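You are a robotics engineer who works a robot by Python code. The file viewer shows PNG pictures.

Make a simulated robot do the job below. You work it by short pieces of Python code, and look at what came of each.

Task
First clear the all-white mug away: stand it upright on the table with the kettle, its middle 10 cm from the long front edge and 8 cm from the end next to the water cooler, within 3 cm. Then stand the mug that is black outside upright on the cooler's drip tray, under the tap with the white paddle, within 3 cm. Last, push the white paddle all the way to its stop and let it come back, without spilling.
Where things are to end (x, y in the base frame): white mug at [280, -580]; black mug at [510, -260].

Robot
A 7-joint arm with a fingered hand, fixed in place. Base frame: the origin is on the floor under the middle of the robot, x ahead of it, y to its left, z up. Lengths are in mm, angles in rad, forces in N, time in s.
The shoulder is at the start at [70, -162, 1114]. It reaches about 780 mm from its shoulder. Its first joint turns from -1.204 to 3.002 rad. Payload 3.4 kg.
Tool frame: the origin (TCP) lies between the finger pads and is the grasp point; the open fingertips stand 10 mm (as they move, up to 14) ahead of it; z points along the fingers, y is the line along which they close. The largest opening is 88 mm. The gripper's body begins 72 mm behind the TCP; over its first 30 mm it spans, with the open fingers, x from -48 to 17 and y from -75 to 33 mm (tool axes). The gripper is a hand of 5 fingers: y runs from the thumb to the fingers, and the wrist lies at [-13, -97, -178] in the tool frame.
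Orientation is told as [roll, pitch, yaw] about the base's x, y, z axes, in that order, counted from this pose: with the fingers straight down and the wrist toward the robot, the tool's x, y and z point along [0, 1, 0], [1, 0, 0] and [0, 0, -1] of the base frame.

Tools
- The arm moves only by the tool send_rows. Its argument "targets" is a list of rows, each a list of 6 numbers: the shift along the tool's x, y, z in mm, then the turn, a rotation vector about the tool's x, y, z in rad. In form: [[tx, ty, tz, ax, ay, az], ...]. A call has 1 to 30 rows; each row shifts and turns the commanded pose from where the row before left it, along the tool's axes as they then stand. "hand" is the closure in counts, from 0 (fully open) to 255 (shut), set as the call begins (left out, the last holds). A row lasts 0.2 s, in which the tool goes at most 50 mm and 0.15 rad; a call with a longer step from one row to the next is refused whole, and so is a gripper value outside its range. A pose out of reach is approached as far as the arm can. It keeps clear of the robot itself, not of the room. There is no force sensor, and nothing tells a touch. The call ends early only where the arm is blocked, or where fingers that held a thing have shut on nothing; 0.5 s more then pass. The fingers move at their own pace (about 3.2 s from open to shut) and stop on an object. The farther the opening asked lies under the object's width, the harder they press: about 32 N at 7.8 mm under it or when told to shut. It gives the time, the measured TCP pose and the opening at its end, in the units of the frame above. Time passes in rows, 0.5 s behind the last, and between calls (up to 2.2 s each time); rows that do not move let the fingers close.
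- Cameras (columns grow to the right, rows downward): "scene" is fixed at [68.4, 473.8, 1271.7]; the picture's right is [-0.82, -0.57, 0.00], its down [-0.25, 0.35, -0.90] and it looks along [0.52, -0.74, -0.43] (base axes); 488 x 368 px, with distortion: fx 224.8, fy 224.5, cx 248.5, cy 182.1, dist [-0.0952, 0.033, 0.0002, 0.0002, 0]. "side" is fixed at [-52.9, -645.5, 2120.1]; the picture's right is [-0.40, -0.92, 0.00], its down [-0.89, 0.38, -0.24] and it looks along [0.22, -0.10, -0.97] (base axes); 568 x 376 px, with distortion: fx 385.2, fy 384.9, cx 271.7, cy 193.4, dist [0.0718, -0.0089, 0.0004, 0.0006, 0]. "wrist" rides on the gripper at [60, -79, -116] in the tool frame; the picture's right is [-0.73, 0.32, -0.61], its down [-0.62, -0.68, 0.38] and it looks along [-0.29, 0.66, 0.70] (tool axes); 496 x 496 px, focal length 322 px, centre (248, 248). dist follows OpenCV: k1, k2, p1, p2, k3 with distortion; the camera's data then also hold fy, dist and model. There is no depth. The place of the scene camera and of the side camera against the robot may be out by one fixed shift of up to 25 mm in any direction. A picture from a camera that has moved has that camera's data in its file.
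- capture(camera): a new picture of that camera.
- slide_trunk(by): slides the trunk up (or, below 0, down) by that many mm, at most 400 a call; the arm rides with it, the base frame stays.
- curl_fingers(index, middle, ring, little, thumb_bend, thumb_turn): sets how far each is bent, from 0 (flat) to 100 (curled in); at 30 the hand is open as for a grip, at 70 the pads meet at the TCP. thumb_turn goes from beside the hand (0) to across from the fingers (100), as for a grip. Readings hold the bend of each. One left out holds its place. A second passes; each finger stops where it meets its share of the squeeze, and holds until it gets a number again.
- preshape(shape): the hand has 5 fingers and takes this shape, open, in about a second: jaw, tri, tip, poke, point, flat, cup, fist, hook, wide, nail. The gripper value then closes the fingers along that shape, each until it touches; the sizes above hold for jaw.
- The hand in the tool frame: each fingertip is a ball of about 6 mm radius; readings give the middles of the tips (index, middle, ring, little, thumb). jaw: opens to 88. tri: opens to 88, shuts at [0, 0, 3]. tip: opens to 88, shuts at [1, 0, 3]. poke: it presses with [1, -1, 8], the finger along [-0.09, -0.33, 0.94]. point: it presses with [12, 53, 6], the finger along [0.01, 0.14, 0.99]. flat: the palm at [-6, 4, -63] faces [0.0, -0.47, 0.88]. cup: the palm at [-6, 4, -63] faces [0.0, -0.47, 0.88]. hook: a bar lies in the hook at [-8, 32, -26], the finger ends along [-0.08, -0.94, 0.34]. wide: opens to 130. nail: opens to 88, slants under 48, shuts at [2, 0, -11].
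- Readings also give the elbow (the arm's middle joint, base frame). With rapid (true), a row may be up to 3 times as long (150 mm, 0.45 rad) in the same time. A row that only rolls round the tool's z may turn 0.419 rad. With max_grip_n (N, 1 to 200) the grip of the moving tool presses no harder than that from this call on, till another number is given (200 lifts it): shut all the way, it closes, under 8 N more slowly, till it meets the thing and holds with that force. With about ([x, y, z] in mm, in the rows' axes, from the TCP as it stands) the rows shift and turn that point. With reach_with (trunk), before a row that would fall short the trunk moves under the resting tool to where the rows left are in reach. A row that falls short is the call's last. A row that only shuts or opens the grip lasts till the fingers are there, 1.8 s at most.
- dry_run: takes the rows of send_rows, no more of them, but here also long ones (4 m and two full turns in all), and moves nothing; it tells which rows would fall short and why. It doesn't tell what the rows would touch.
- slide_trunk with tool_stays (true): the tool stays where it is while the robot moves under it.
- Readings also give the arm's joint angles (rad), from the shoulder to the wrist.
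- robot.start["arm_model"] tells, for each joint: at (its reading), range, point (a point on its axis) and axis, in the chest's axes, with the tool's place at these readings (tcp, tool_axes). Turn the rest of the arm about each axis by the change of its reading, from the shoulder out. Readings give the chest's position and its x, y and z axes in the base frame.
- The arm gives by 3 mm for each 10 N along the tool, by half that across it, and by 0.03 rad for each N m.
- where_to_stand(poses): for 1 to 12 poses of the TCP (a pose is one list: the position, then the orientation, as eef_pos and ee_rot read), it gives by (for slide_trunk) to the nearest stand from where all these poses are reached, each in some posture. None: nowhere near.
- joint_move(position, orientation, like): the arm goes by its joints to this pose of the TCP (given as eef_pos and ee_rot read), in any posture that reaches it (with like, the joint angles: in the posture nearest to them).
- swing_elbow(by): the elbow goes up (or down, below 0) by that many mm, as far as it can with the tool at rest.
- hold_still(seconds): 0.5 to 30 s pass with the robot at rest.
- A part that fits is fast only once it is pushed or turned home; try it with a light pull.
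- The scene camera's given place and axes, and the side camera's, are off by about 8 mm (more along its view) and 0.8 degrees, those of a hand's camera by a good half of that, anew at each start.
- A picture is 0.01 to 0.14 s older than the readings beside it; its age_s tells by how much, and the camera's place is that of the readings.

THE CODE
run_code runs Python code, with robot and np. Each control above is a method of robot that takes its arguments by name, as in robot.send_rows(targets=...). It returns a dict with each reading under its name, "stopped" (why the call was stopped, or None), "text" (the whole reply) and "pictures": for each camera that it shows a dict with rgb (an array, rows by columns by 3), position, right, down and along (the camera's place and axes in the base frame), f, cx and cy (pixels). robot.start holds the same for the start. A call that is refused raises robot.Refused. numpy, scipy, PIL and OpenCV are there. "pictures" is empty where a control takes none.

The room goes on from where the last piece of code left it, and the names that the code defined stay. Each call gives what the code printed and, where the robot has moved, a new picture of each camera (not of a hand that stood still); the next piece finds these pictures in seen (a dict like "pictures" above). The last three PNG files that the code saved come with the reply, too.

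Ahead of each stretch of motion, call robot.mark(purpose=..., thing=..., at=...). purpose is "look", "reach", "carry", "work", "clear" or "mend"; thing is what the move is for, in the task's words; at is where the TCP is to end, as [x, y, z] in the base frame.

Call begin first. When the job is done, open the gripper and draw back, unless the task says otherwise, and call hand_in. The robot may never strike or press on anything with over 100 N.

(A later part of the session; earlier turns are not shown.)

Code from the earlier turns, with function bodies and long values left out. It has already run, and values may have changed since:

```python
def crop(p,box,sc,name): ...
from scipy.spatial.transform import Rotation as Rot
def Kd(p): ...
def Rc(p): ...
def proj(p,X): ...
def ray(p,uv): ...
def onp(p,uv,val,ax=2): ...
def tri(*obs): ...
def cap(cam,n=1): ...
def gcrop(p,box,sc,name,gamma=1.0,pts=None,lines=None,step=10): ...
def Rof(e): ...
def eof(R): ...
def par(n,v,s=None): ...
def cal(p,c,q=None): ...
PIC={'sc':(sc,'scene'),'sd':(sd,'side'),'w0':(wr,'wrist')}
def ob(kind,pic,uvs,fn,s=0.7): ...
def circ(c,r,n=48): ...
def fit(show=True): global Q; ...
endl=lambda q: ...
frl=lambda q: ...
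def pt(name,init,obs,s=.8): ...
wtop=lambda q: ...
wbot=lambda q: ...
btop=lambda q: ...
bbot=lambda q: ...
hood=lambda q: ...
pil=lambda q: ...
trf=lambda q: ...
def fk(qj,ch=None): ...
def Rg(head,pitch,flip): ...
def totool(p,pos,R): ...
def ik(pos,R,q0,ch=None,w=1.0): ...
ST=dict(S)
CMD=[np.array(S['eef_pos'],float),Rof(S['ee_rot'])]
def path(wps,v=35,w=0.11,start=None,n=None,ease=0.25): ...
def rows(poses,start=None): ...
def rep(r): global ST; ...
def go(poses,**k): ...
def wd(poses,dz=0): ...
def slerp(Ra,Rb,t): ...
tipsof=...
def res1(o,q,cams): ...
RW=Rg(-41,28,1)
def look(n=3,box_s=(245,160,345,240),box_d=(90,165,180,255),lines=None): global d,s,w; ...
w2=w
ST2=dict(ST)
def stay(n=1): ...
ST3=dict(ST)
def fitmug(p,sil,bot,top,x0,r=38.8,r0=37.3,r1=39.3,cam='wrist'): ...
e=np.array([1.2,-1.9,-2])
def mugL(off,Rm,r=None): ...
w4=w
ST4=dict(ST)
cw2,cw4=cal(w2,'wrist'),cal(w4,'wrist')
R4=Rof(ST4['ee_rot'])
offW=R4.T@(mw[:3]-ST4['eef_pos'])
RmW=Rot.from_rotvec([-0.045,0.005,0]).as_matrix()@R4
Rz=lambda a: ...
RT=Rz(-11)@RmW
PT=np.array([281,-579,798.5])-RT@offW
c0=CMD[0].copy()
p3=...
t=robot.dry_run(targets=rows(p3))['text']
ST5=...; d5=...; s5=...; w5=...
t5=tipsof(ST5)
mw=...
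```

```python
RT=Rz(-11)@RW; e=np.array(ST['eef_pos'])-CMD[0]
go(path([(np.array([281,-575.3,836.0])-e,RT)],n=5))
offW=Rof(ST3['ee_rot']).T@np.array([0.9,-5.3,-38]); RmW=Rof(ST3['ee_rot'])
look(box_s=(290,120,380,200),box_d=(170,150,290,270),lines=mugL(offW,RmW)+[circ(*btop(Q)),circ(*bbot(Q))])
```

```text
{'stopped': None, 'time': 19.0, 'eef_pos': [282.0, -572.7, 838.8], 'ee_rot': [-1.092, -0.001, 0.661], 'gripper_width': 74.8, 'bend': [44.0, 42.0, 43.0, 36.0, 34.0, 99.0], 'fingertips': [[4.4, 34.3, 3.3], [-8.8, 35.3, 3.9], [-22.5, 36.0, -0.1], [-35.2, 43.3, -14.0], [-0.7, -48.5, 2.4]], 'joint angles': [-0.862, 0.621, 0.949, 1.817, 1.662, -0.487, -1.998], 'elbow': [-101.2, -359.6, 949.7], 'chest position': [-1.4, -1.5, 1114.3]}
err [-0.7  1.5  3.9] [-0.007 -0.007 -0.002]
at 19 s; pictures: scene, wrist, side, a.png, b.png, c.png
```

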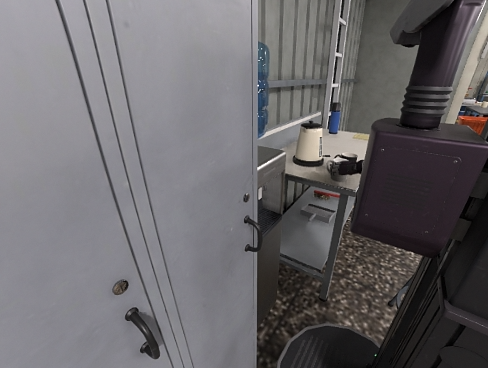

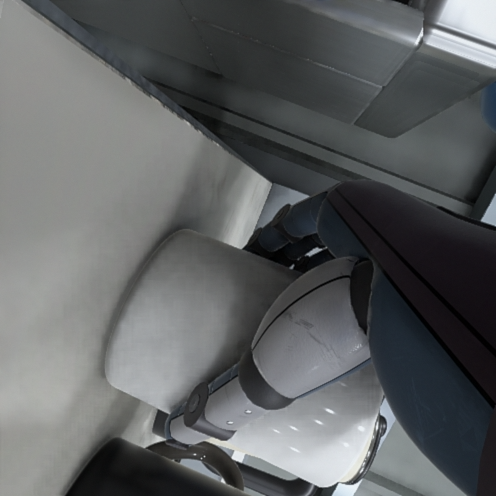

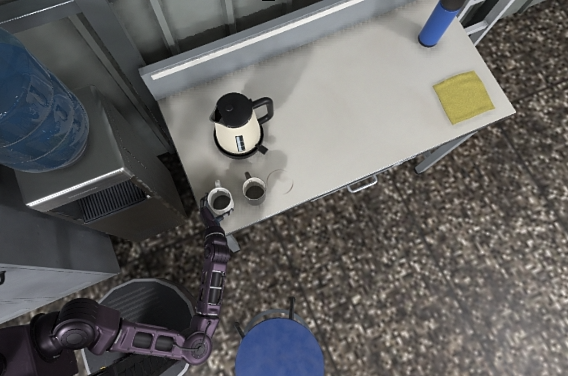

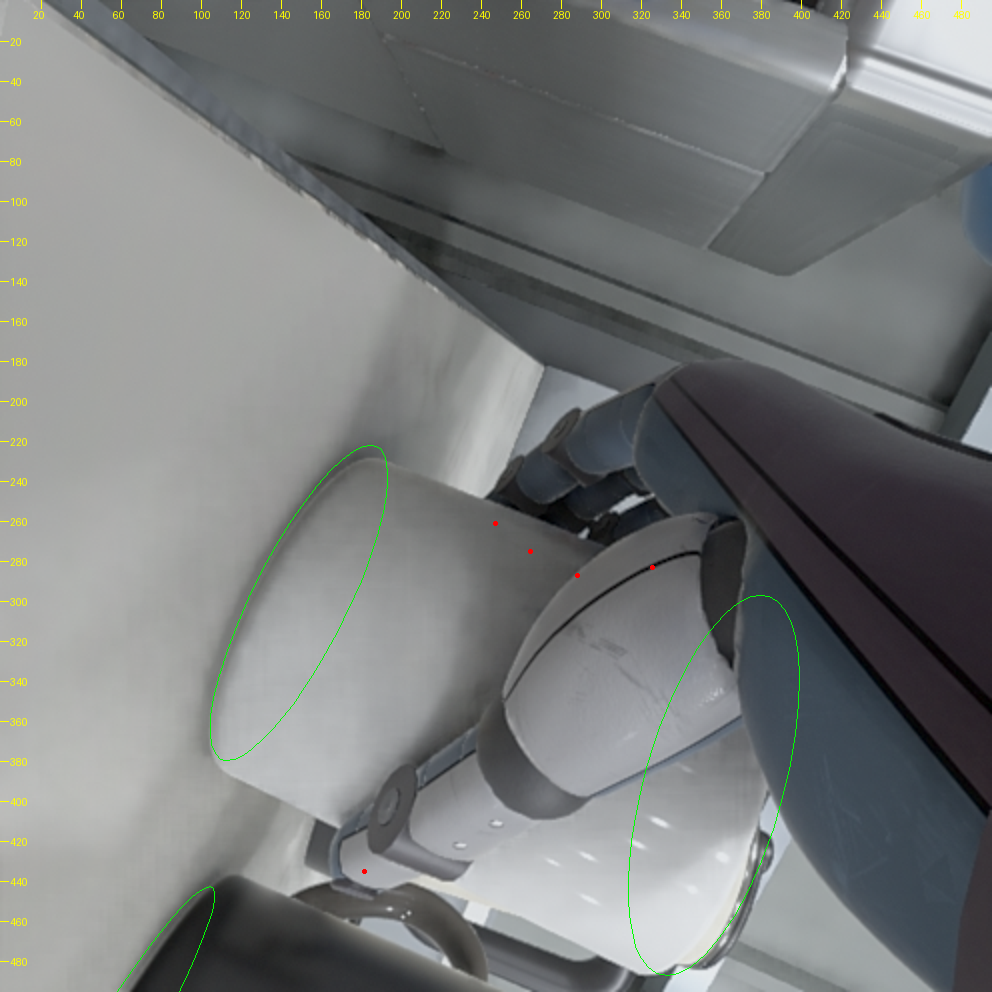

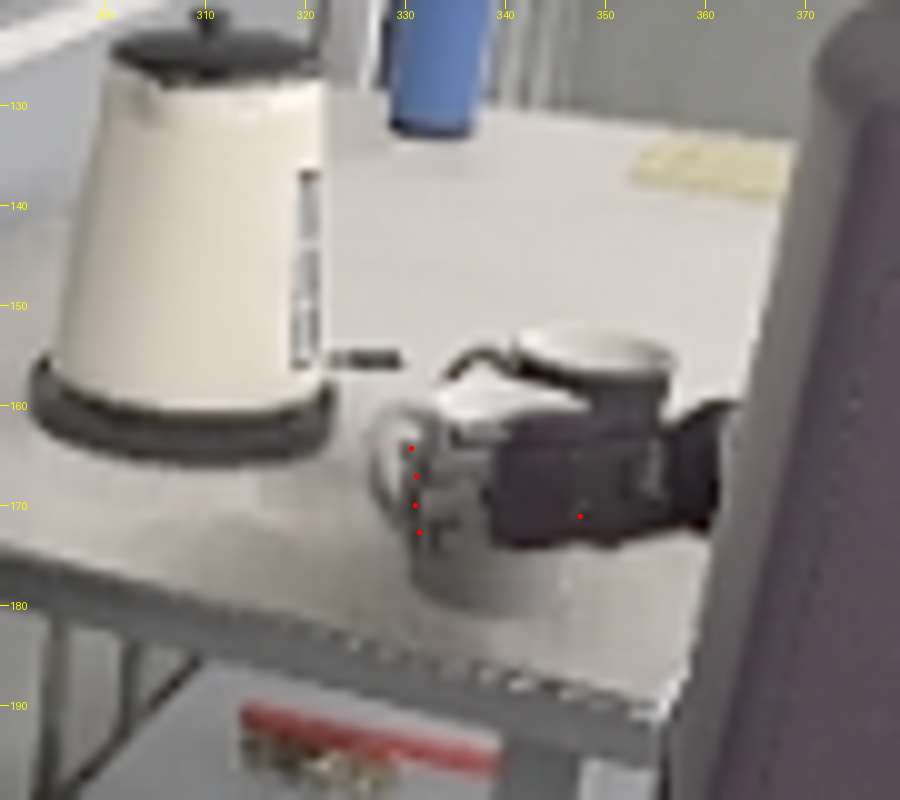

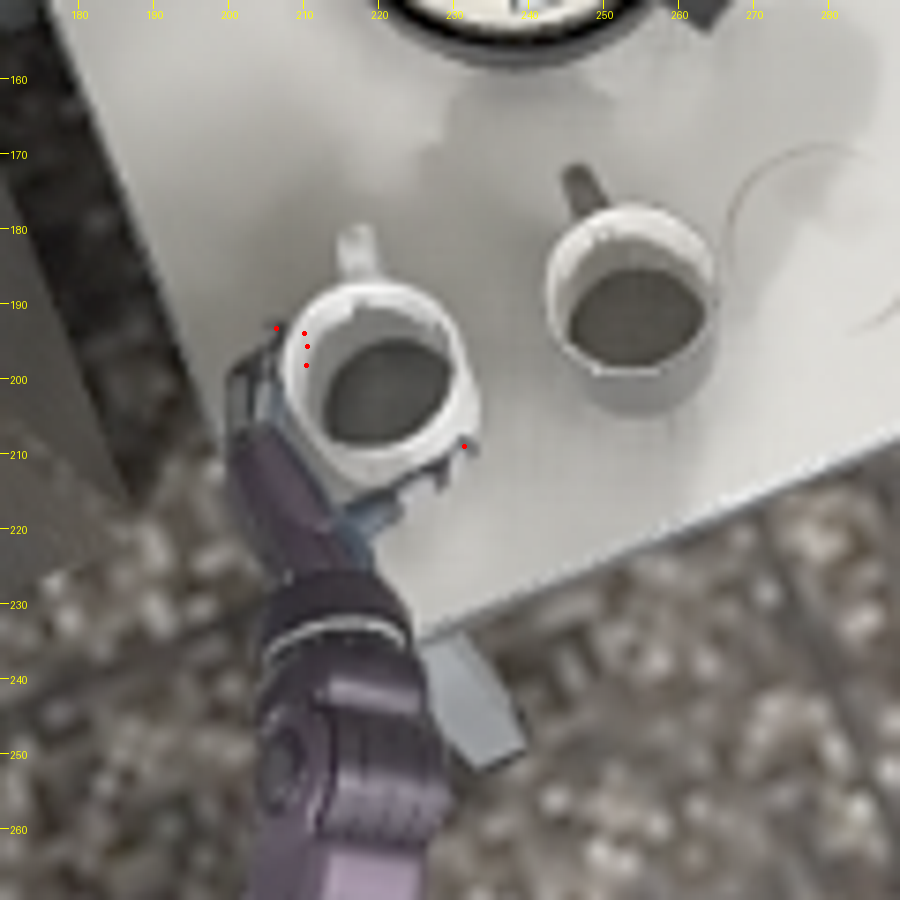

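```python
def chain(pts,r,n=5):
    o=[]
    for a,b in zip(pts[:-1],pts[1:]):
        for t in np.linspace(0,1,n): o.append(np.r_[np.array(a)*(1-t)+np.array(b)*t,r])
    return o
BODY=[]
for x in (-38,-24,-10,7): BODY+=chain([(x,18,-68),(x,-40,-102)],12,8)
BODY+=chain([(-13,-55,-122),(-13,-97,-178)],34)+[np.array([62,-88,-122,18.])]
H=list(BODY)
for xm,xt in ((10,5),(-7,-9),(-24,-23)): H+=chain([(xm,20,-64),(xt+(xm-xt)*.5,49,-36),(xt,57,-17),(xt,56,0)],7.5)
H+=chain([(-40,16,-68),(-40,44,-50),(-39,53,-35),(-38,54,-20)],7.5)
H+=chain([(0,-37,-43),(0,-51,-19),(0,-56,-1.5)],8)+chain([(0,-18,-72),(0,-37,-43)],12)
H=np.array(H)
def cyl_d(P,c,r,z0,z1):
    a=np.hypot(P[:,0]-c[0],P[:,1]-c[1])-r; b=np.maximum(P[:,2]-z1,z0-P[:,2])
    return np.hypot(np.maximum(a,0),np.maximum(b,0))+np.minimum(np.maximum(a,b),0)
def clr(pose,cy,H_=None):
    H_=H if H_ is None else H_; P=H_[:,:3]@pose[1].T+pose[0]; return round(float((cyl_d(P,*cy)-H_[:,3]).min()),1)
csd=cal(d,'side'); print(onp(csd,(218.7,198.5),893),onp(csd,(253.8,188.3),893))
WM=([282,-579.5],39.3,798,893); BM=([268,-698],39.3,798,893)
print('orig grasp',clr((np.array(ST2['eef_pos']),Rof(ST2['ee_rot'])),([490.5,-275],39.3,677,772)))
for hd in (-40,-45,-50,-55):
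    R=Rg(hd,28,1); print(hd,clr((np.array([268.5,-695,846]),R),WM),clr((np.array([268.5,-695,846]),R),BM))
RB=Rg(-46,28,1); GB=np.array([268.5,-695,846.])
p5=path([([272,-568,858],RT),([262,-580,912],RT),([258,-635,925],slerp(RT,RB,.5)),([261,-688,912],RB),([265,-693,880],RB),(GB,RB)],v=22)
for p in p5: print(p[0].round(),clr(p,WM),clr(p,BM))
print(robot.dry_run(targets=rows(p5))['text'])
```

```text
[ 281.57708337 -580.6503138   893.        ] [ 267.7136744 -698.6843965  893.       ]
orig grasp -0.6
-40 9.2 1.1
-45 9.2 1.3
-50 10.2 1.6
-55 10.6 1.9
[ 281. -573.  837.] 3.5 49.3
[ 278. -570.  844.] 7.5 53.2
[ 272. -568.  856.] 8.9 57.4
[ 268. -569.  876.] 5.2 57.9
[ 264. -574.  900.] 1.9 55.7
[ 262. -582.  914.] 8.8 53.7
[ 259. -601.  921.] 15.7 43.5
[ 258. -626.  925.] 19.7 33.2
[ 258. -649.  924.] 19.2 27.0
[ 259. -674.  919.] 20.3 21.8
[ 261. -688.  911.] 20.8 16.9
[ 264. -692.  890.] 8.7 7.7
[ 266. -694.  870.] 8.3 3.9
[ 267. -695.  857.] 9.1 2.5
[ 268. -695.  849.] 9.3 1.6
[ 268. -695.  846.] 9.3 1.4
every row is in reach
fingertips at the last pose, as now bent (base frame): [[294.0, -672.0, 840.0], [300.0, -675.0, 852.0], [302.0, -677.0, 866.0], [303.0, -668.0, 884.0], [236.0, -730.0, 846.0]]
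at 19 s; pictures: scene, wrist, side
```

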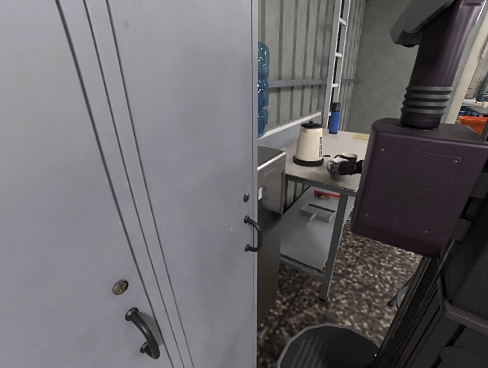

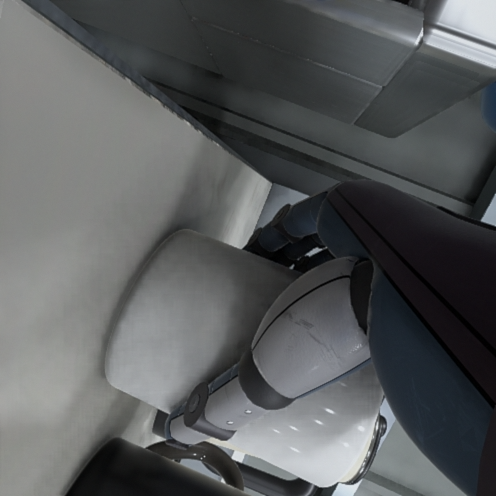

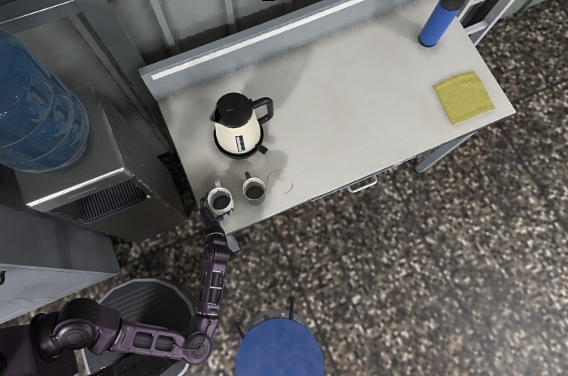

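```python
GB=np.array([266.,-695,846.])
robot.mark(purpose='clear',thing='all-white mug',at=[270,-572,910])
go(stay(1),hand=60)
p5=path([([274,-571,858],RT),([271,-573,910],RT),([262,-630,928],slerp(RT,RB,.5)),([262,-686,917],RB),([263.5,-693,898],RB)],v=24)
print([(clr(p,WM),clr(p,BM)) for p in p5])
if ST['gripper_width']>97:
    robot.mark(purpose='reach',thing='mug that is black outside',at=GB.tolist())
    go(p5)
look(box_s=(290,120,380,200),box_d=(190,160,300,270),lines=[circ(*btop(Q)),circ(*bbot(Q)),circ([281.6,-580.6,893],39.3),circ([281.6,-580.6,800],37.3)])
```

```text
{'stopped': None, 'time': 20.4, 'eef_pos': [283.0, -572.9, 835.0], 'ee_rot': [-1.086, 0.001, 0.66], 'gripper_width': 96.1, 'bend': [27.0, 26.0, 25.0, 21.0, 12.0, 97.0], 'fingertips': [[4.5, 52.0, 0.6], [-8.8, 55.7, -0.1], [-23.5, 55.9, -2.4], [-35.5, 54.0, -19.9], [1.7, -55.8, -2.3]], 'joint angles': [-0.862, 0.621, 0.946, 1.813, 1.662, -0.489, -1.997], 'elbow': [-99.2, -360.8, 947.6], 'chest position': [-0.6, -1.8, 1114.6]}
err [0.3 1.3 0.1] [-0.004 -0.002 -0.003]
[(3.9, 49.2), (8.3, 52.7), (7.4, 54.3), (7.9, 54.1), (12.3, 55.6), (17.7, 45.1), (22.8, 34.5), (21.9, 28.1), (23.2, 23.4), (23.3, 19.1), (16.6, 11.3), (14.0, 10.0)]
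at 20 s; pictures: scene, wrist, side, a.png, b.png, c.png
```

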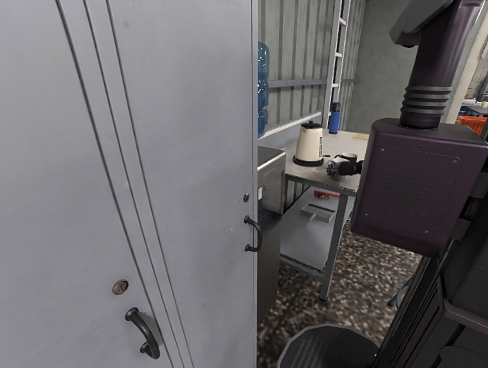

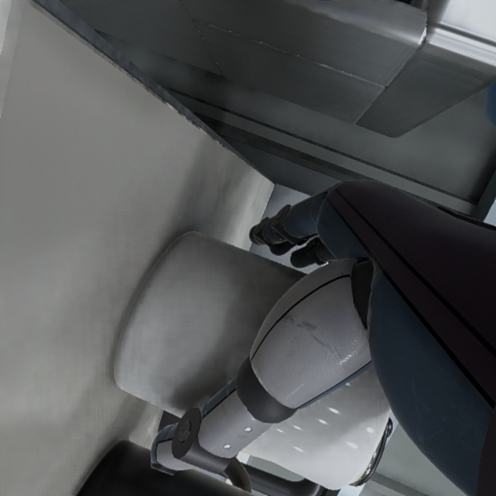

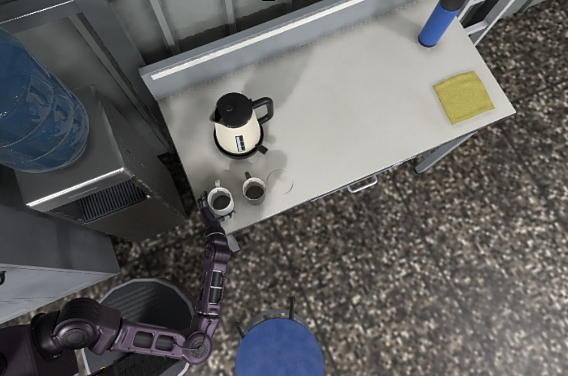

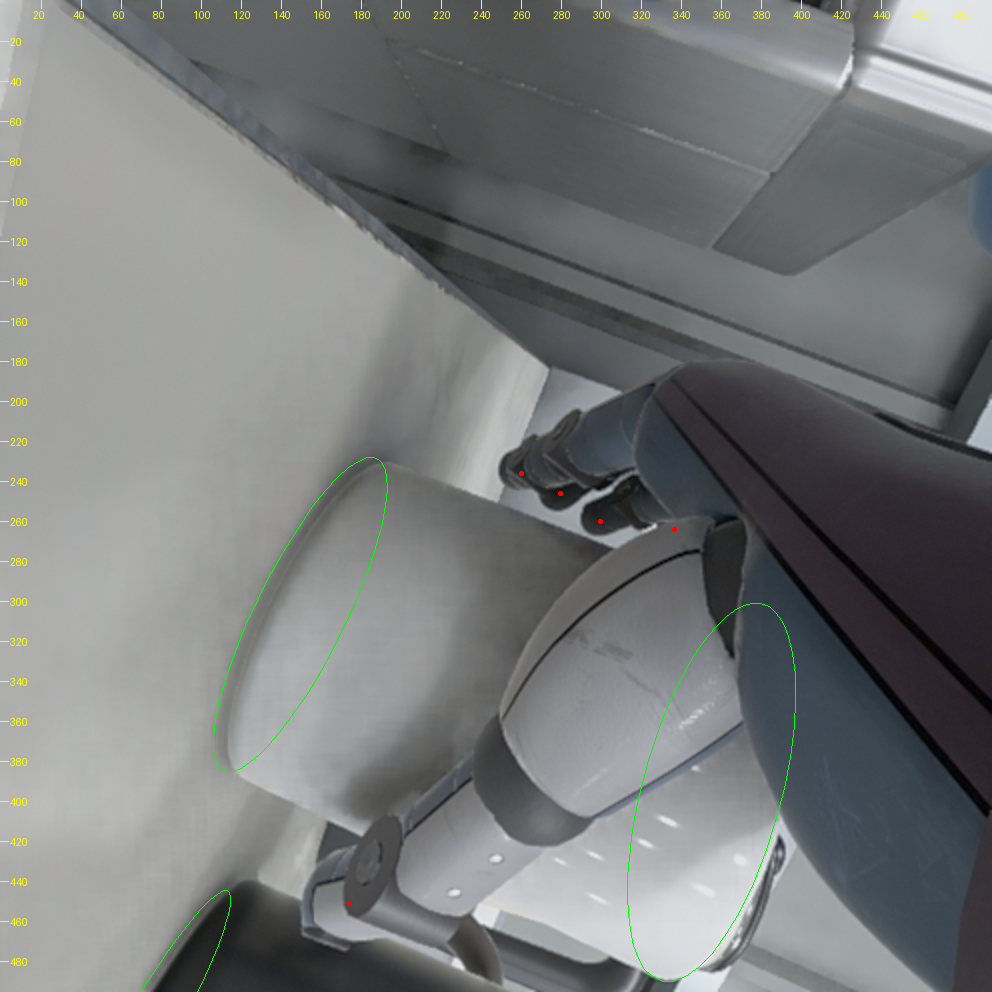

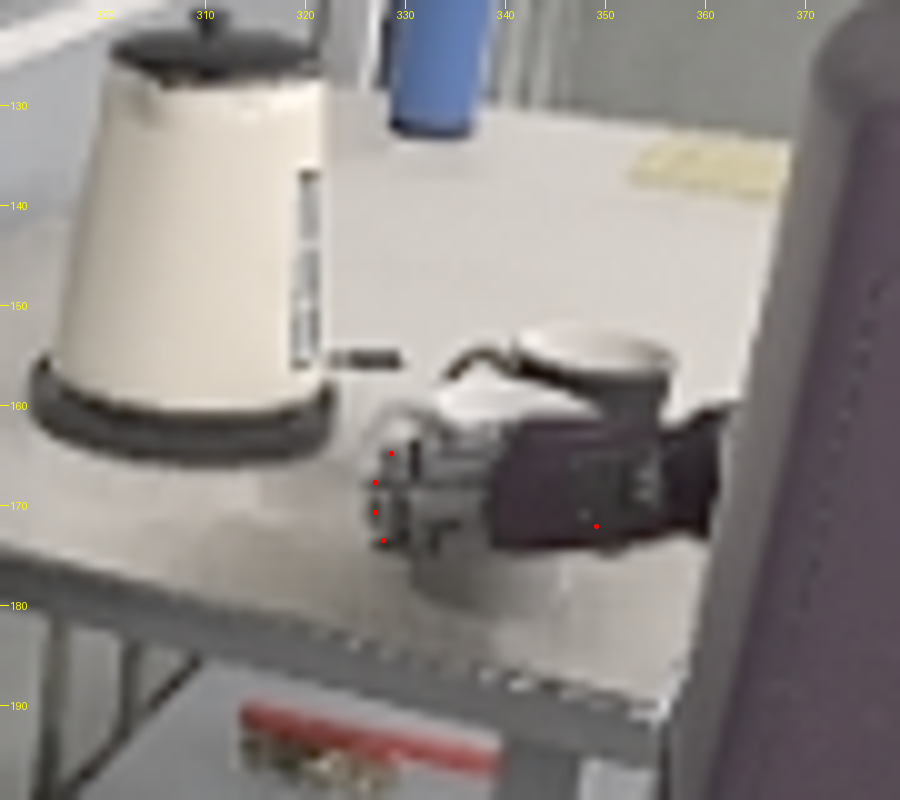

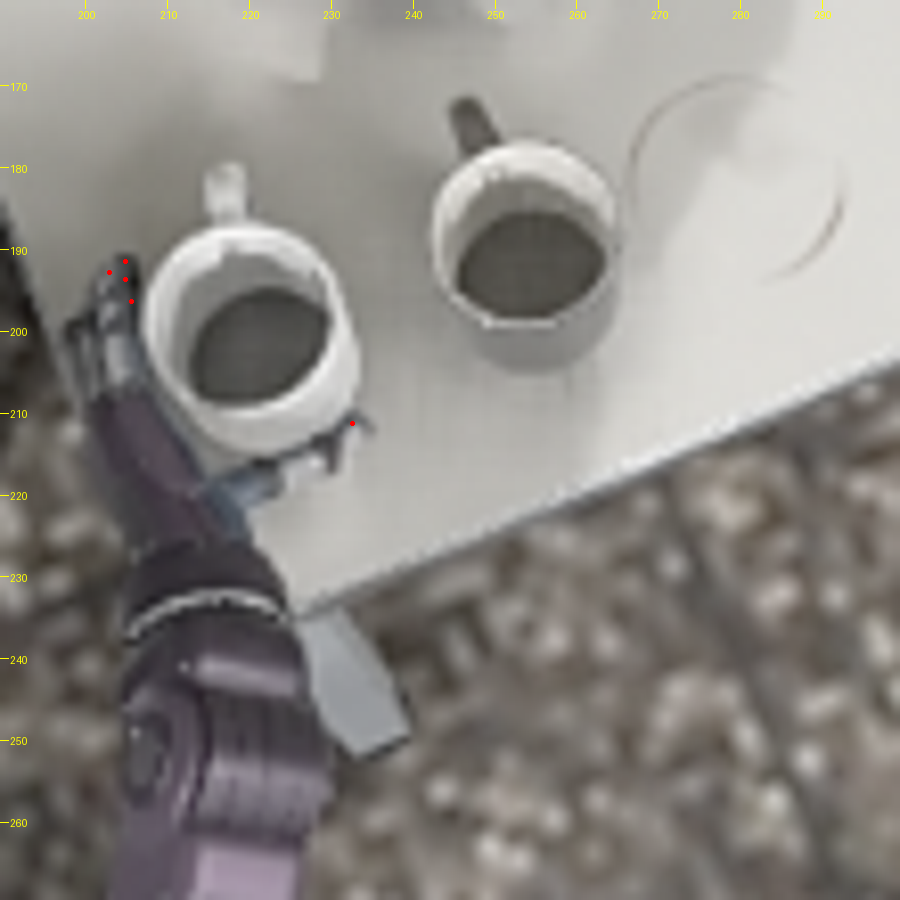

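```python
GB=np.array([266.,-695,848.])
robot.mark(purpose='reach',thing='mug that is black outside',at=GB.tolist())
go(p5)
look(box_s=(290,120,380,200),box_d=(190,160,300,270),lines=[circ(*btop(Q)),circ(*bbot(Q)),circ([281.6,-580.6,893],39.3),circ([281.6,-580.6,800],37.3)])
```

```text
{'stopped': None, 'time': 23.3, 'eef_pos': [265.4, -692.6, 898.6], 'ee_rot': [-1.084, 0.003, 0.767], 'gripper_width': 95.8, 'bend': [27.0, 26.0, 25.0, 22.0, 12.0, 97.0], 'fingertips': [[4.5, 52.0, 0.6], [-8.8, 55.7, -0.1], [-23.5, 55.9, -2.4], [-35.5, 54.0, -19.9], [-0.5, -55.8, -2.4]], 'joint angles': [-0.628, 0.871, 1.236, 1.218, 1.88, -1.066, -2.367], 'elbow': [-25.7, -414.8, 964.2], 'chest position': [-0.4, -3.3, 1113.1]}
err [1.9 0.4 0.6] [-0.003  0.001 -0.001]
at 23 s; pictures: scene, wrist, side, a.png, b.png, c.png
```

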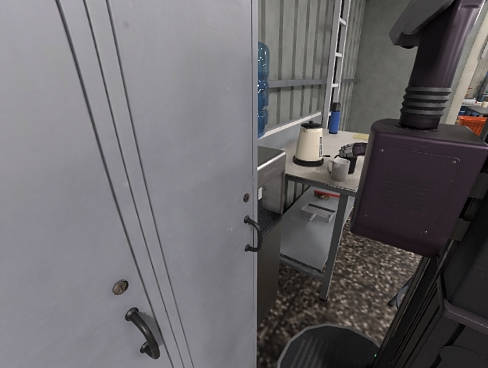

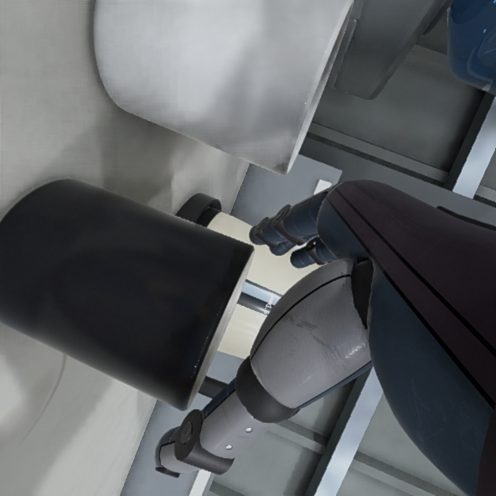

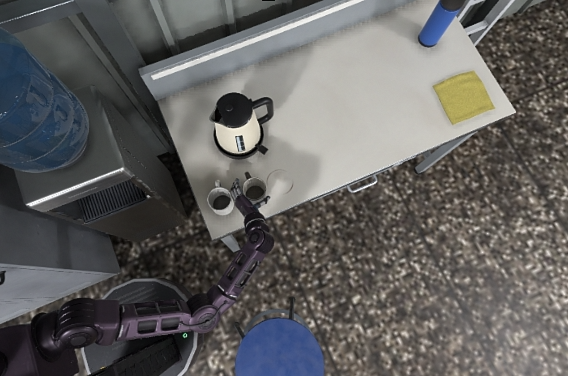

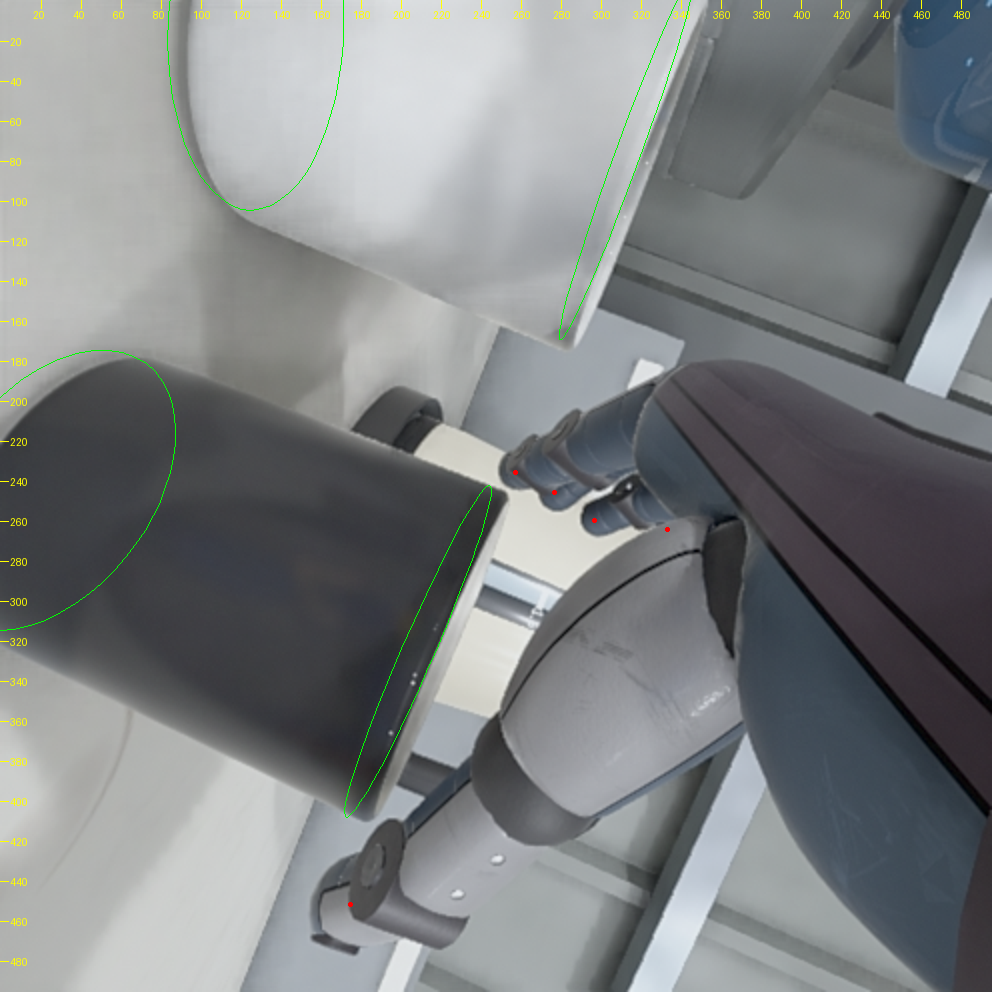

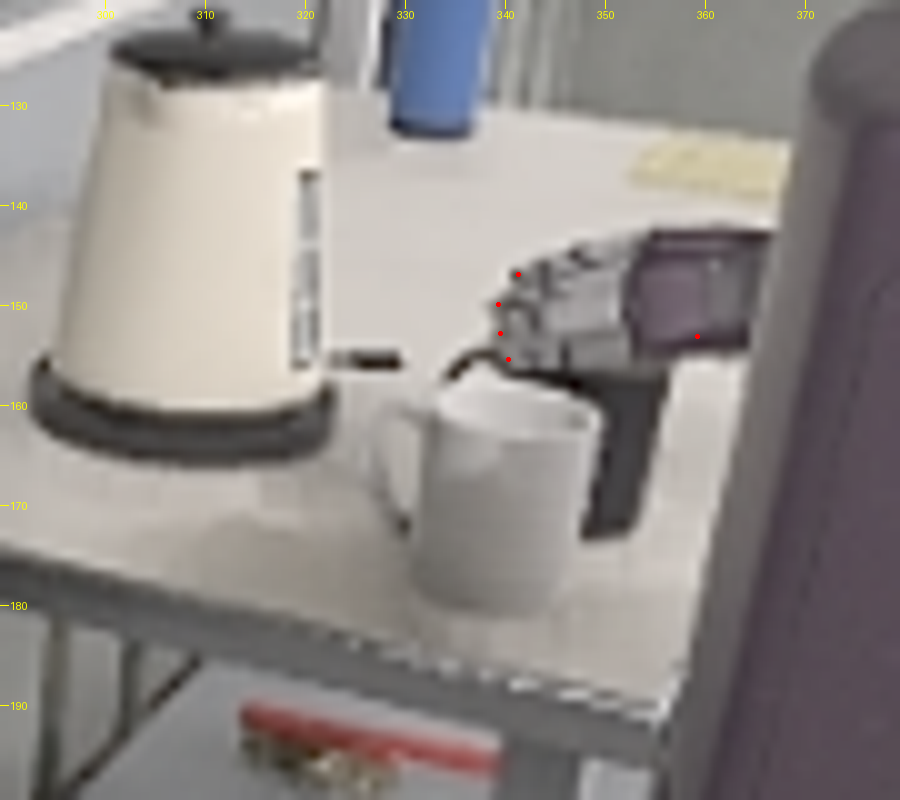

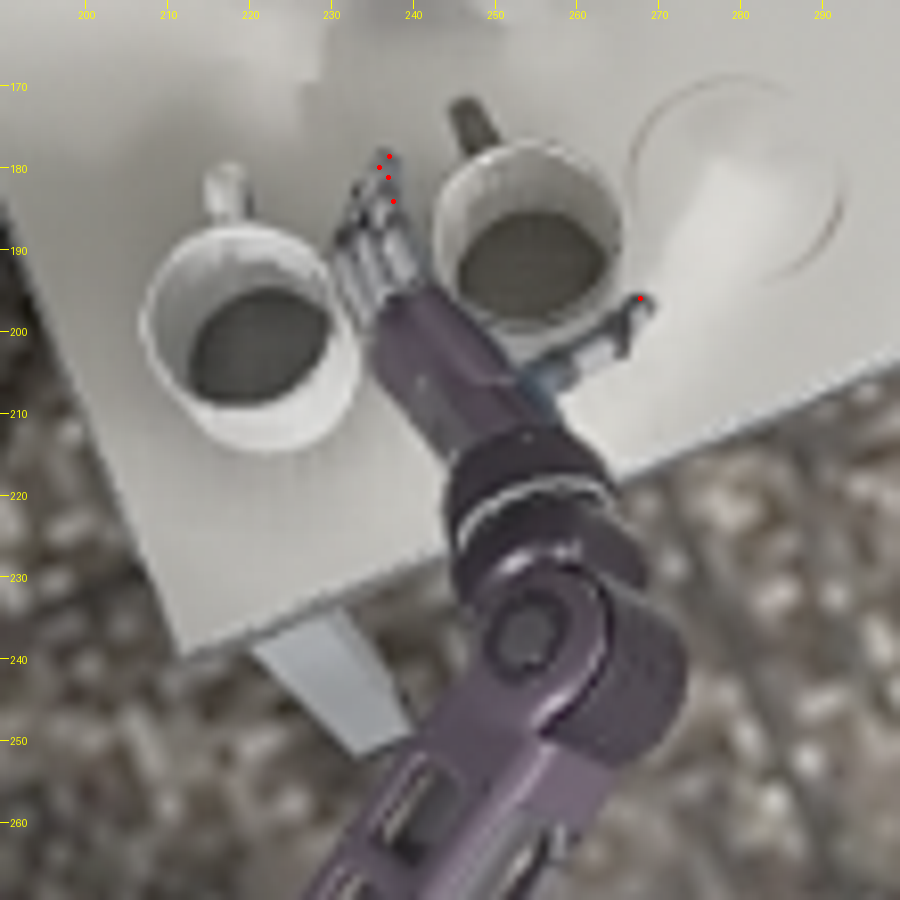

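```python
w6=w
mb=fitmug(w6,[(100,187),(175,215.5),(245,242),(10,325),(65,353),(160,400)],[(3,216),(25,195),(48,182)],[(253,250),(237,297),(212,357),(189,404)],[268,-698,800])
BM=([mb[0],mb[1]],39.3,800,896); WM=([281.6,-581],39.3,800,896)
for g in ([266,-695,848],[265,-696,848],[264,-695,847]): print(g,clr((np.array(g),RB),WM),clr((np.array(g),RB),BM))
```

```text
[ 2.72741e+02 -6.99085e+02  8.01412e+02 -8.00000e-03 -3.10000e-02
  9.40940e+01] [-1.2  0.1  1.4 -1.7 -0.   1.7  0.1 -0.3  0.   0.4 -1.  -0.6  1.2 -0.3
 -1.  -0.5]
[266, -695, 848] 8.0 5.2
[265, -696, 848] 9.1 4.3
[264, -695, 847] 8.2 4.5
at 23 s; pictures: none, as the robot has not moved
```

```python
GB=np.array([267.3,-696.3,847.]); print(clr((GB,RB),WM),clr((GB,RB),([270.5,-699],39.3,800,896)))
e=np.array([1.5,0.2,0.6])
go(path([(GB-e,RB)],n=5))
if not ST['stopped'] and np.linalg.norm(np.array(ST['eef_pos'])-GB)<4:
    go(stay(1),hand=255)
look(box_s=(290,120,380,200),box_d=(190,160,300,270),lines=[circ([270.5,-699,895.5],39.3),circ([270.5,-699,803],37.3)])
w7=w;ST7=dict(ST)
```

```text
9.2 3.6
{'stopped': None, 'time': 24.8, 'eef_pos': [264.8, -695.7, 845.3], 'ee_rot': [-1.084, 0.004, 0.768], 'gripper_width': 95.8, 'bend': [27.0, 26.0, 25.0, 22.0, 12.0, 97.0], 'fingertips': [[4.5, 52.0, 0.6], [-8.8, 55.7, -0.1], [-23.5, 55.9, -2.4], [-35.5, 54.0, -19.9], [-0.5, -55.8, -2.4]], 'joint angles': [-0.52, 0.846, 1.127, 1.07, 1.908, -1.058, -2.541], 'elbow': [-11.9, -410.0, 947.9], 'chest position': [-0.6, -4.0, 1114.8]}
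err [-1.   0.8 -1.1] [-0.004  0.002  0.   ]
{'stopped': None, 'time': 26.7, 'eef_pos': [264.3, -695.9, 845.8], 'ee_rot': [-1.084, 0.004, 0.768], 'gripper_width': 75.9, 'bend': [35.0, 39.0, 39.0, 31.0, 36.0, 98.0], 'fingertips': [[5.5, 40.9, 5.2], [-8.9, 39.6, 2.7], [-23.1, 40.5, -0.1], [-36.6, 47.6, -17.0], [0.3, -41.5, 3.2]], 'joint angles': [-0.522, 0.846, 1.127, 1.072, 1.908, -1.058, -2.539], 'elbow': [-13.2, -411.5, 949.6], 'chest position': [-0.9, -4.0, 1114.8]}
err [-1.5  0.6 -0.6] [-0.004  0.002  0.   ]
at 27 s; pictures: scene, wrist, side, a.png, b.png, c.png
```

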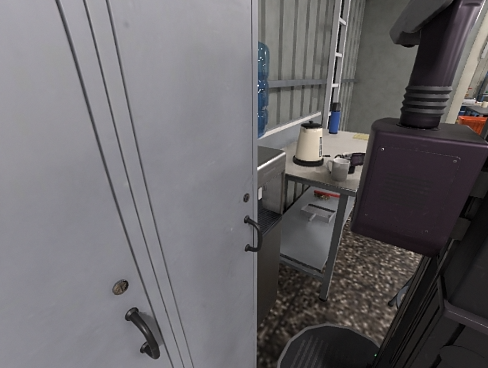

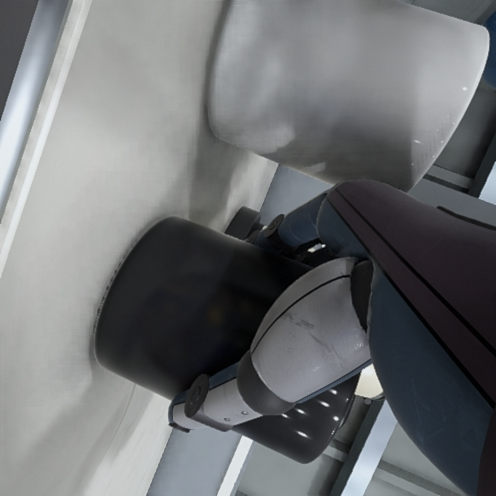

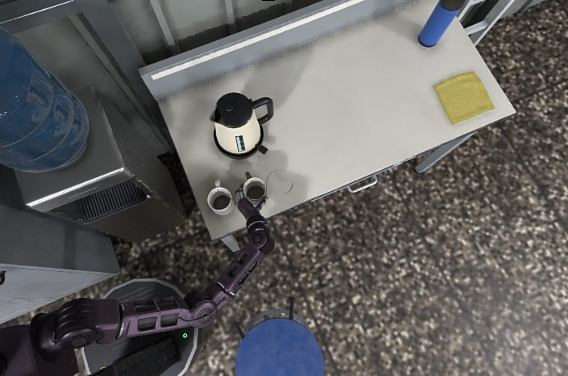

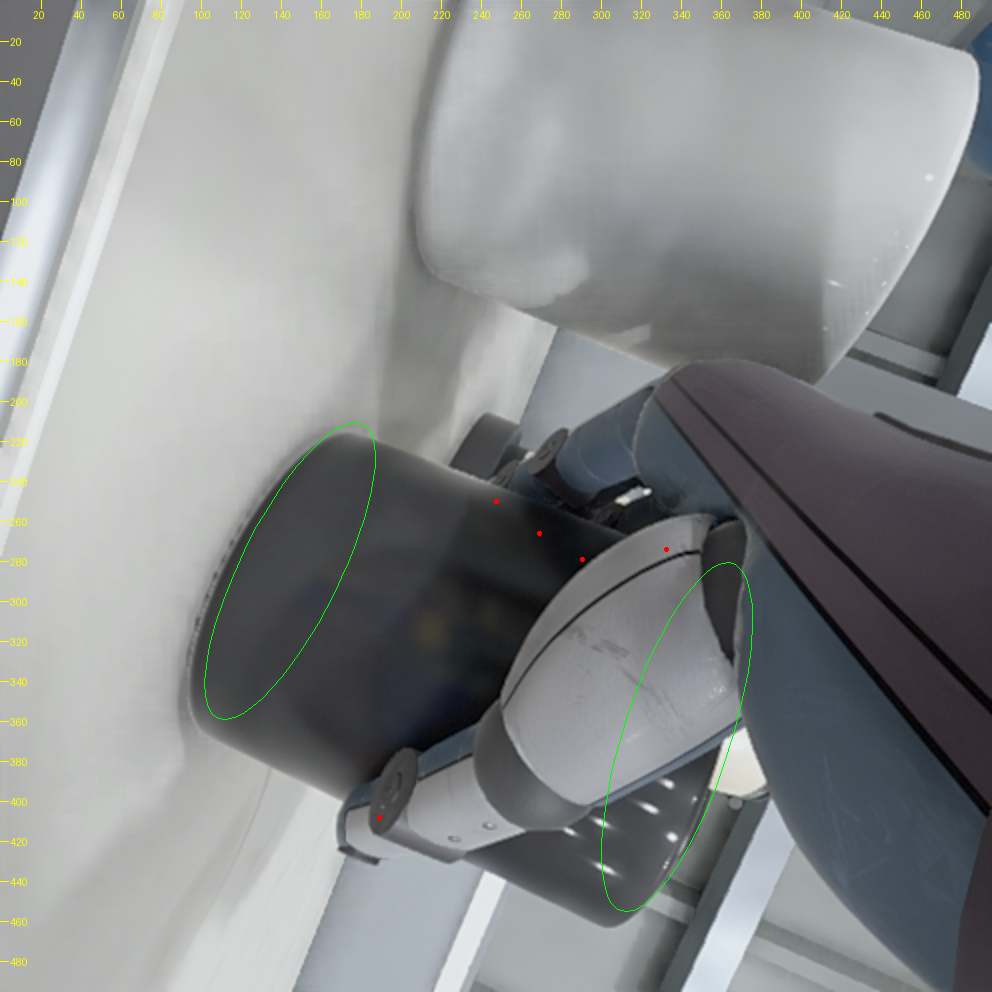

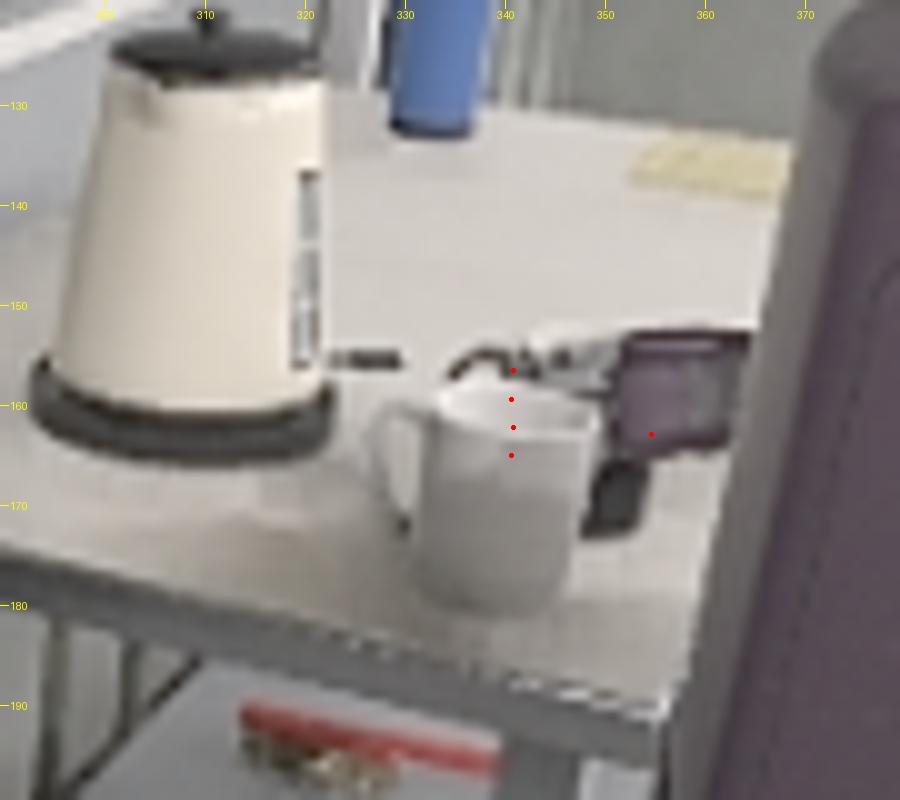

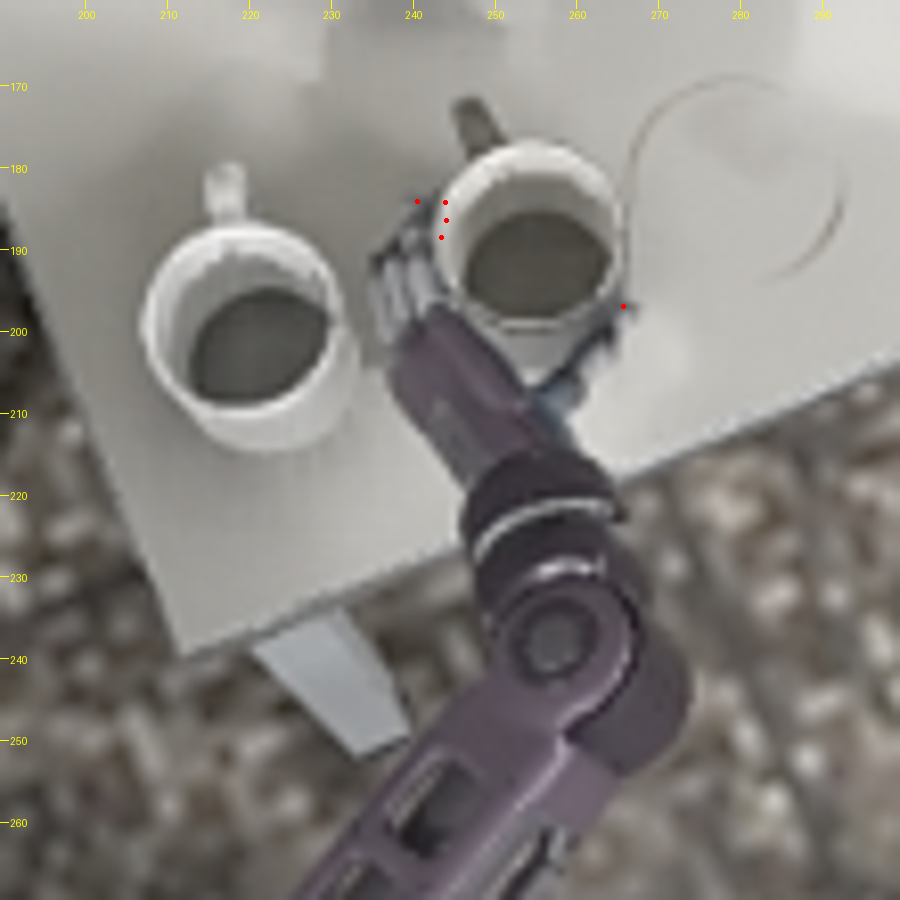

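```python
mb=fitmug(w7,[(200,224.5),(250,243.5),(305,264),(125,377),(170,398),(240,434),(290,458.5)],[(95,350),(103,313),(128,260),(155,225)],[(354,400),(339,430),(320,456)],[268,-700,800])
RmB=Rof(ST7['ee_rot']); offB=RmB.T@(mb[:3]-ST7['eef_pos']); print(offB, mb[:3]-ST7['eef_pos'])
RC=Rg(-12,28,1); PC=np.array([491,-257,677.5])-RC@offB; print(PC)
c0=CMD[0].copy()
p6=path([(c0+[0,-2,50],RB),(c0+[4,14,112],Rg(-44,28,1)),([305,-580,972],Rg(-37,28,1)),([352,-455,945],Rg(-28,28,1)),([370,-350,815],Rg(-19,28,1)),([385,-272,748],Rg(-13,28,1)),([420,-256,736],RC)],v=29,n=30,ease=.17)
for P,R in p6:
    b=P+R@offB; m=circ(b,39); hd=b+R@RmB.T@np.array([75,0,60])
    print(P.round(),clr((P,R),WM),cyl_d(m,*WM).min().round(),hd.round())
print(wd(p6)); t=robot.dry_run(targets=rows(p6))['text']; print(t)
if t.startswith('every'):
    robot.mark(purpose='carry',thing='mug that is black outside',at=PC.round().tolist())
    go(p6[:2])
    look(box_s=(290,120,380,200),box_d=(190,160,300,270),lines=mugL(offB,RmB))
```

```text
[ 2.70243e+02 -7.01812e+02  8.00143e+02  1.00000e-02 -1.40000e-02
  9.47470e+01] [-1.9 -0.2  1.9 -0.8 -1.   0.9  1.4  0.9 -0.8 -0.5  0.6  1.2 -0.1 -1.3
  0.3 -0.5 -0.1]
[36.43154494  0.35029991 28.76482054] [  5.94275266  -5.91185751 -45.65663927]
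[ 482.8141632  -255.6181725   723.17141017]
[ 266. -697.  849.] 9.8 44.0 [ 347. -703.  864.]
[ 266. -698.  857.] 10.5 44.0 [ 347. -703.  872.]
[ 266. -698.  870.] 11.2 45.0 [ 347. -704.  885.]
[ 266. -698.  889.] 11.7 45.0 [ 347. -704.  903.]
[ 266. -697.  914.] 25.4 44.0 [ 347. -703.  929.]
[ 268. -690.  945.] 47.5 37.0 [ 349. -695.  959.]
[ 271. -680.  960.] 56.2 32.0 [ 352. -683.  974.]
[ 277. -661.  965.] 57.8 24.0 [ 358. -661.  980.]
[ 286. -633.  969.] 61.2 27.0 [ 367. -631.  984.]
[ 297. -603.  971.] 64.9 30.0 [ 378. -598.  986.]
[ 307. -576.  972.] 68.7 30.0 [ 387. -569.  986.]
[ 317. -550.  970.] 66.8 28.0 [ 397. -540.  985.]
[ 328. -524.  966.] 62.5 24.0 [ 408. -511.  980.]
[ 338. -498.  960.] 56.5 29.0 [ 418. -483.  974.]
[ 347. -474.  952.] 56.3 49.0 [ 426. -457.  967.]
[ 353. -453.  944.] 62.8 69.0 [ 431. -433.  958.]
[ 356. -434.  931.] 70.2 87.0 [ 435. -412.  945.]
[ 359. -417.  911.] 79.7 104.0 [ 437. -393.  926.]
[ 362. -401.  888.] 93.7 119.0 [ 439. -376.  902.]
[ 364. -385.  863.] 109.0 135.0 [ 441. -358.  877.]
[ 367. -369.  839.] 123.1 151.0 [ 442. -340.  853.]
[ 370. -352.  817.] 132.6 170.0 [ 445. -321.  831.]
[ 373. -332.  798.] 145.1 194.0 [ 447. -298.  812.]
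[ 375. -309.  778.] 159.5 221.0 [ 448. -274.  792.]
[ 379. -288.  761.] 173.4 247.0 [ 451. -250.  775.]
[ 384. -273.  749.] 183.0 266.0 [ 456. -234.  763.]
[ 395. -264.  742.] 187.1 279.0 [ 466. -225.  757.]
[ 408. -259.  738.] 188.6 290.0 [ 479. -219.  753.]
[ 417. -257.  737.] 189.6 296.0 [ 488. -217.  751.]
[ 420. -256.  736.] 189.9 298.0 [ 490. -216.  750.]
[522, 520, 517, 512, 505, 496, 487, 472, 451, 428, 408, 390, 372, 357, 343, 331, 323, 319, 319, 323, 327, 332, 336, 340, 346, 352, 358, 365, 370, 372]
every row is in reach
fingertips at the last pose, as now bent (base frame): [[431.0, -216.0, 728.0], [435.0, -218.0, 741.0], [439.0, -219.0, 755.0], [432.0, -209.0, 774.0], [414.0, -297.0, 733.0]]
{'stopped': None, 'time': 27.6, 'eef_pos': [266.0, -697.8, 856.1], 'ee_rot': [-1.082, 0.003, 0.765], 'gripper_width': 75.8, 'bend': [35.0, 39.0, 39.0, 31.0, 36.0, 97.0], 'fingertips': [[5.5, 40.9, 5.2], [-8.9, 39.6, 2.7], [-23.1, 40.5, -0.1], [-35.7, 49.0, -15.8], [2.3, -41.9, 3.6]], 'joint angles': [-0.539, 0.857, 1.147, 1.096, 1.902, -1.059, -2.505], 'elbow': [-11.4, -409.3, 950.2], 'chest position': [-0.4, -4.5, 1114.8]}
err [ 0.2 -0.3 -1. ] [-0.002  0.002 -0.003]
at 28 s; pictures: scene, wrist, side, a.png, b.png, c.png
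```

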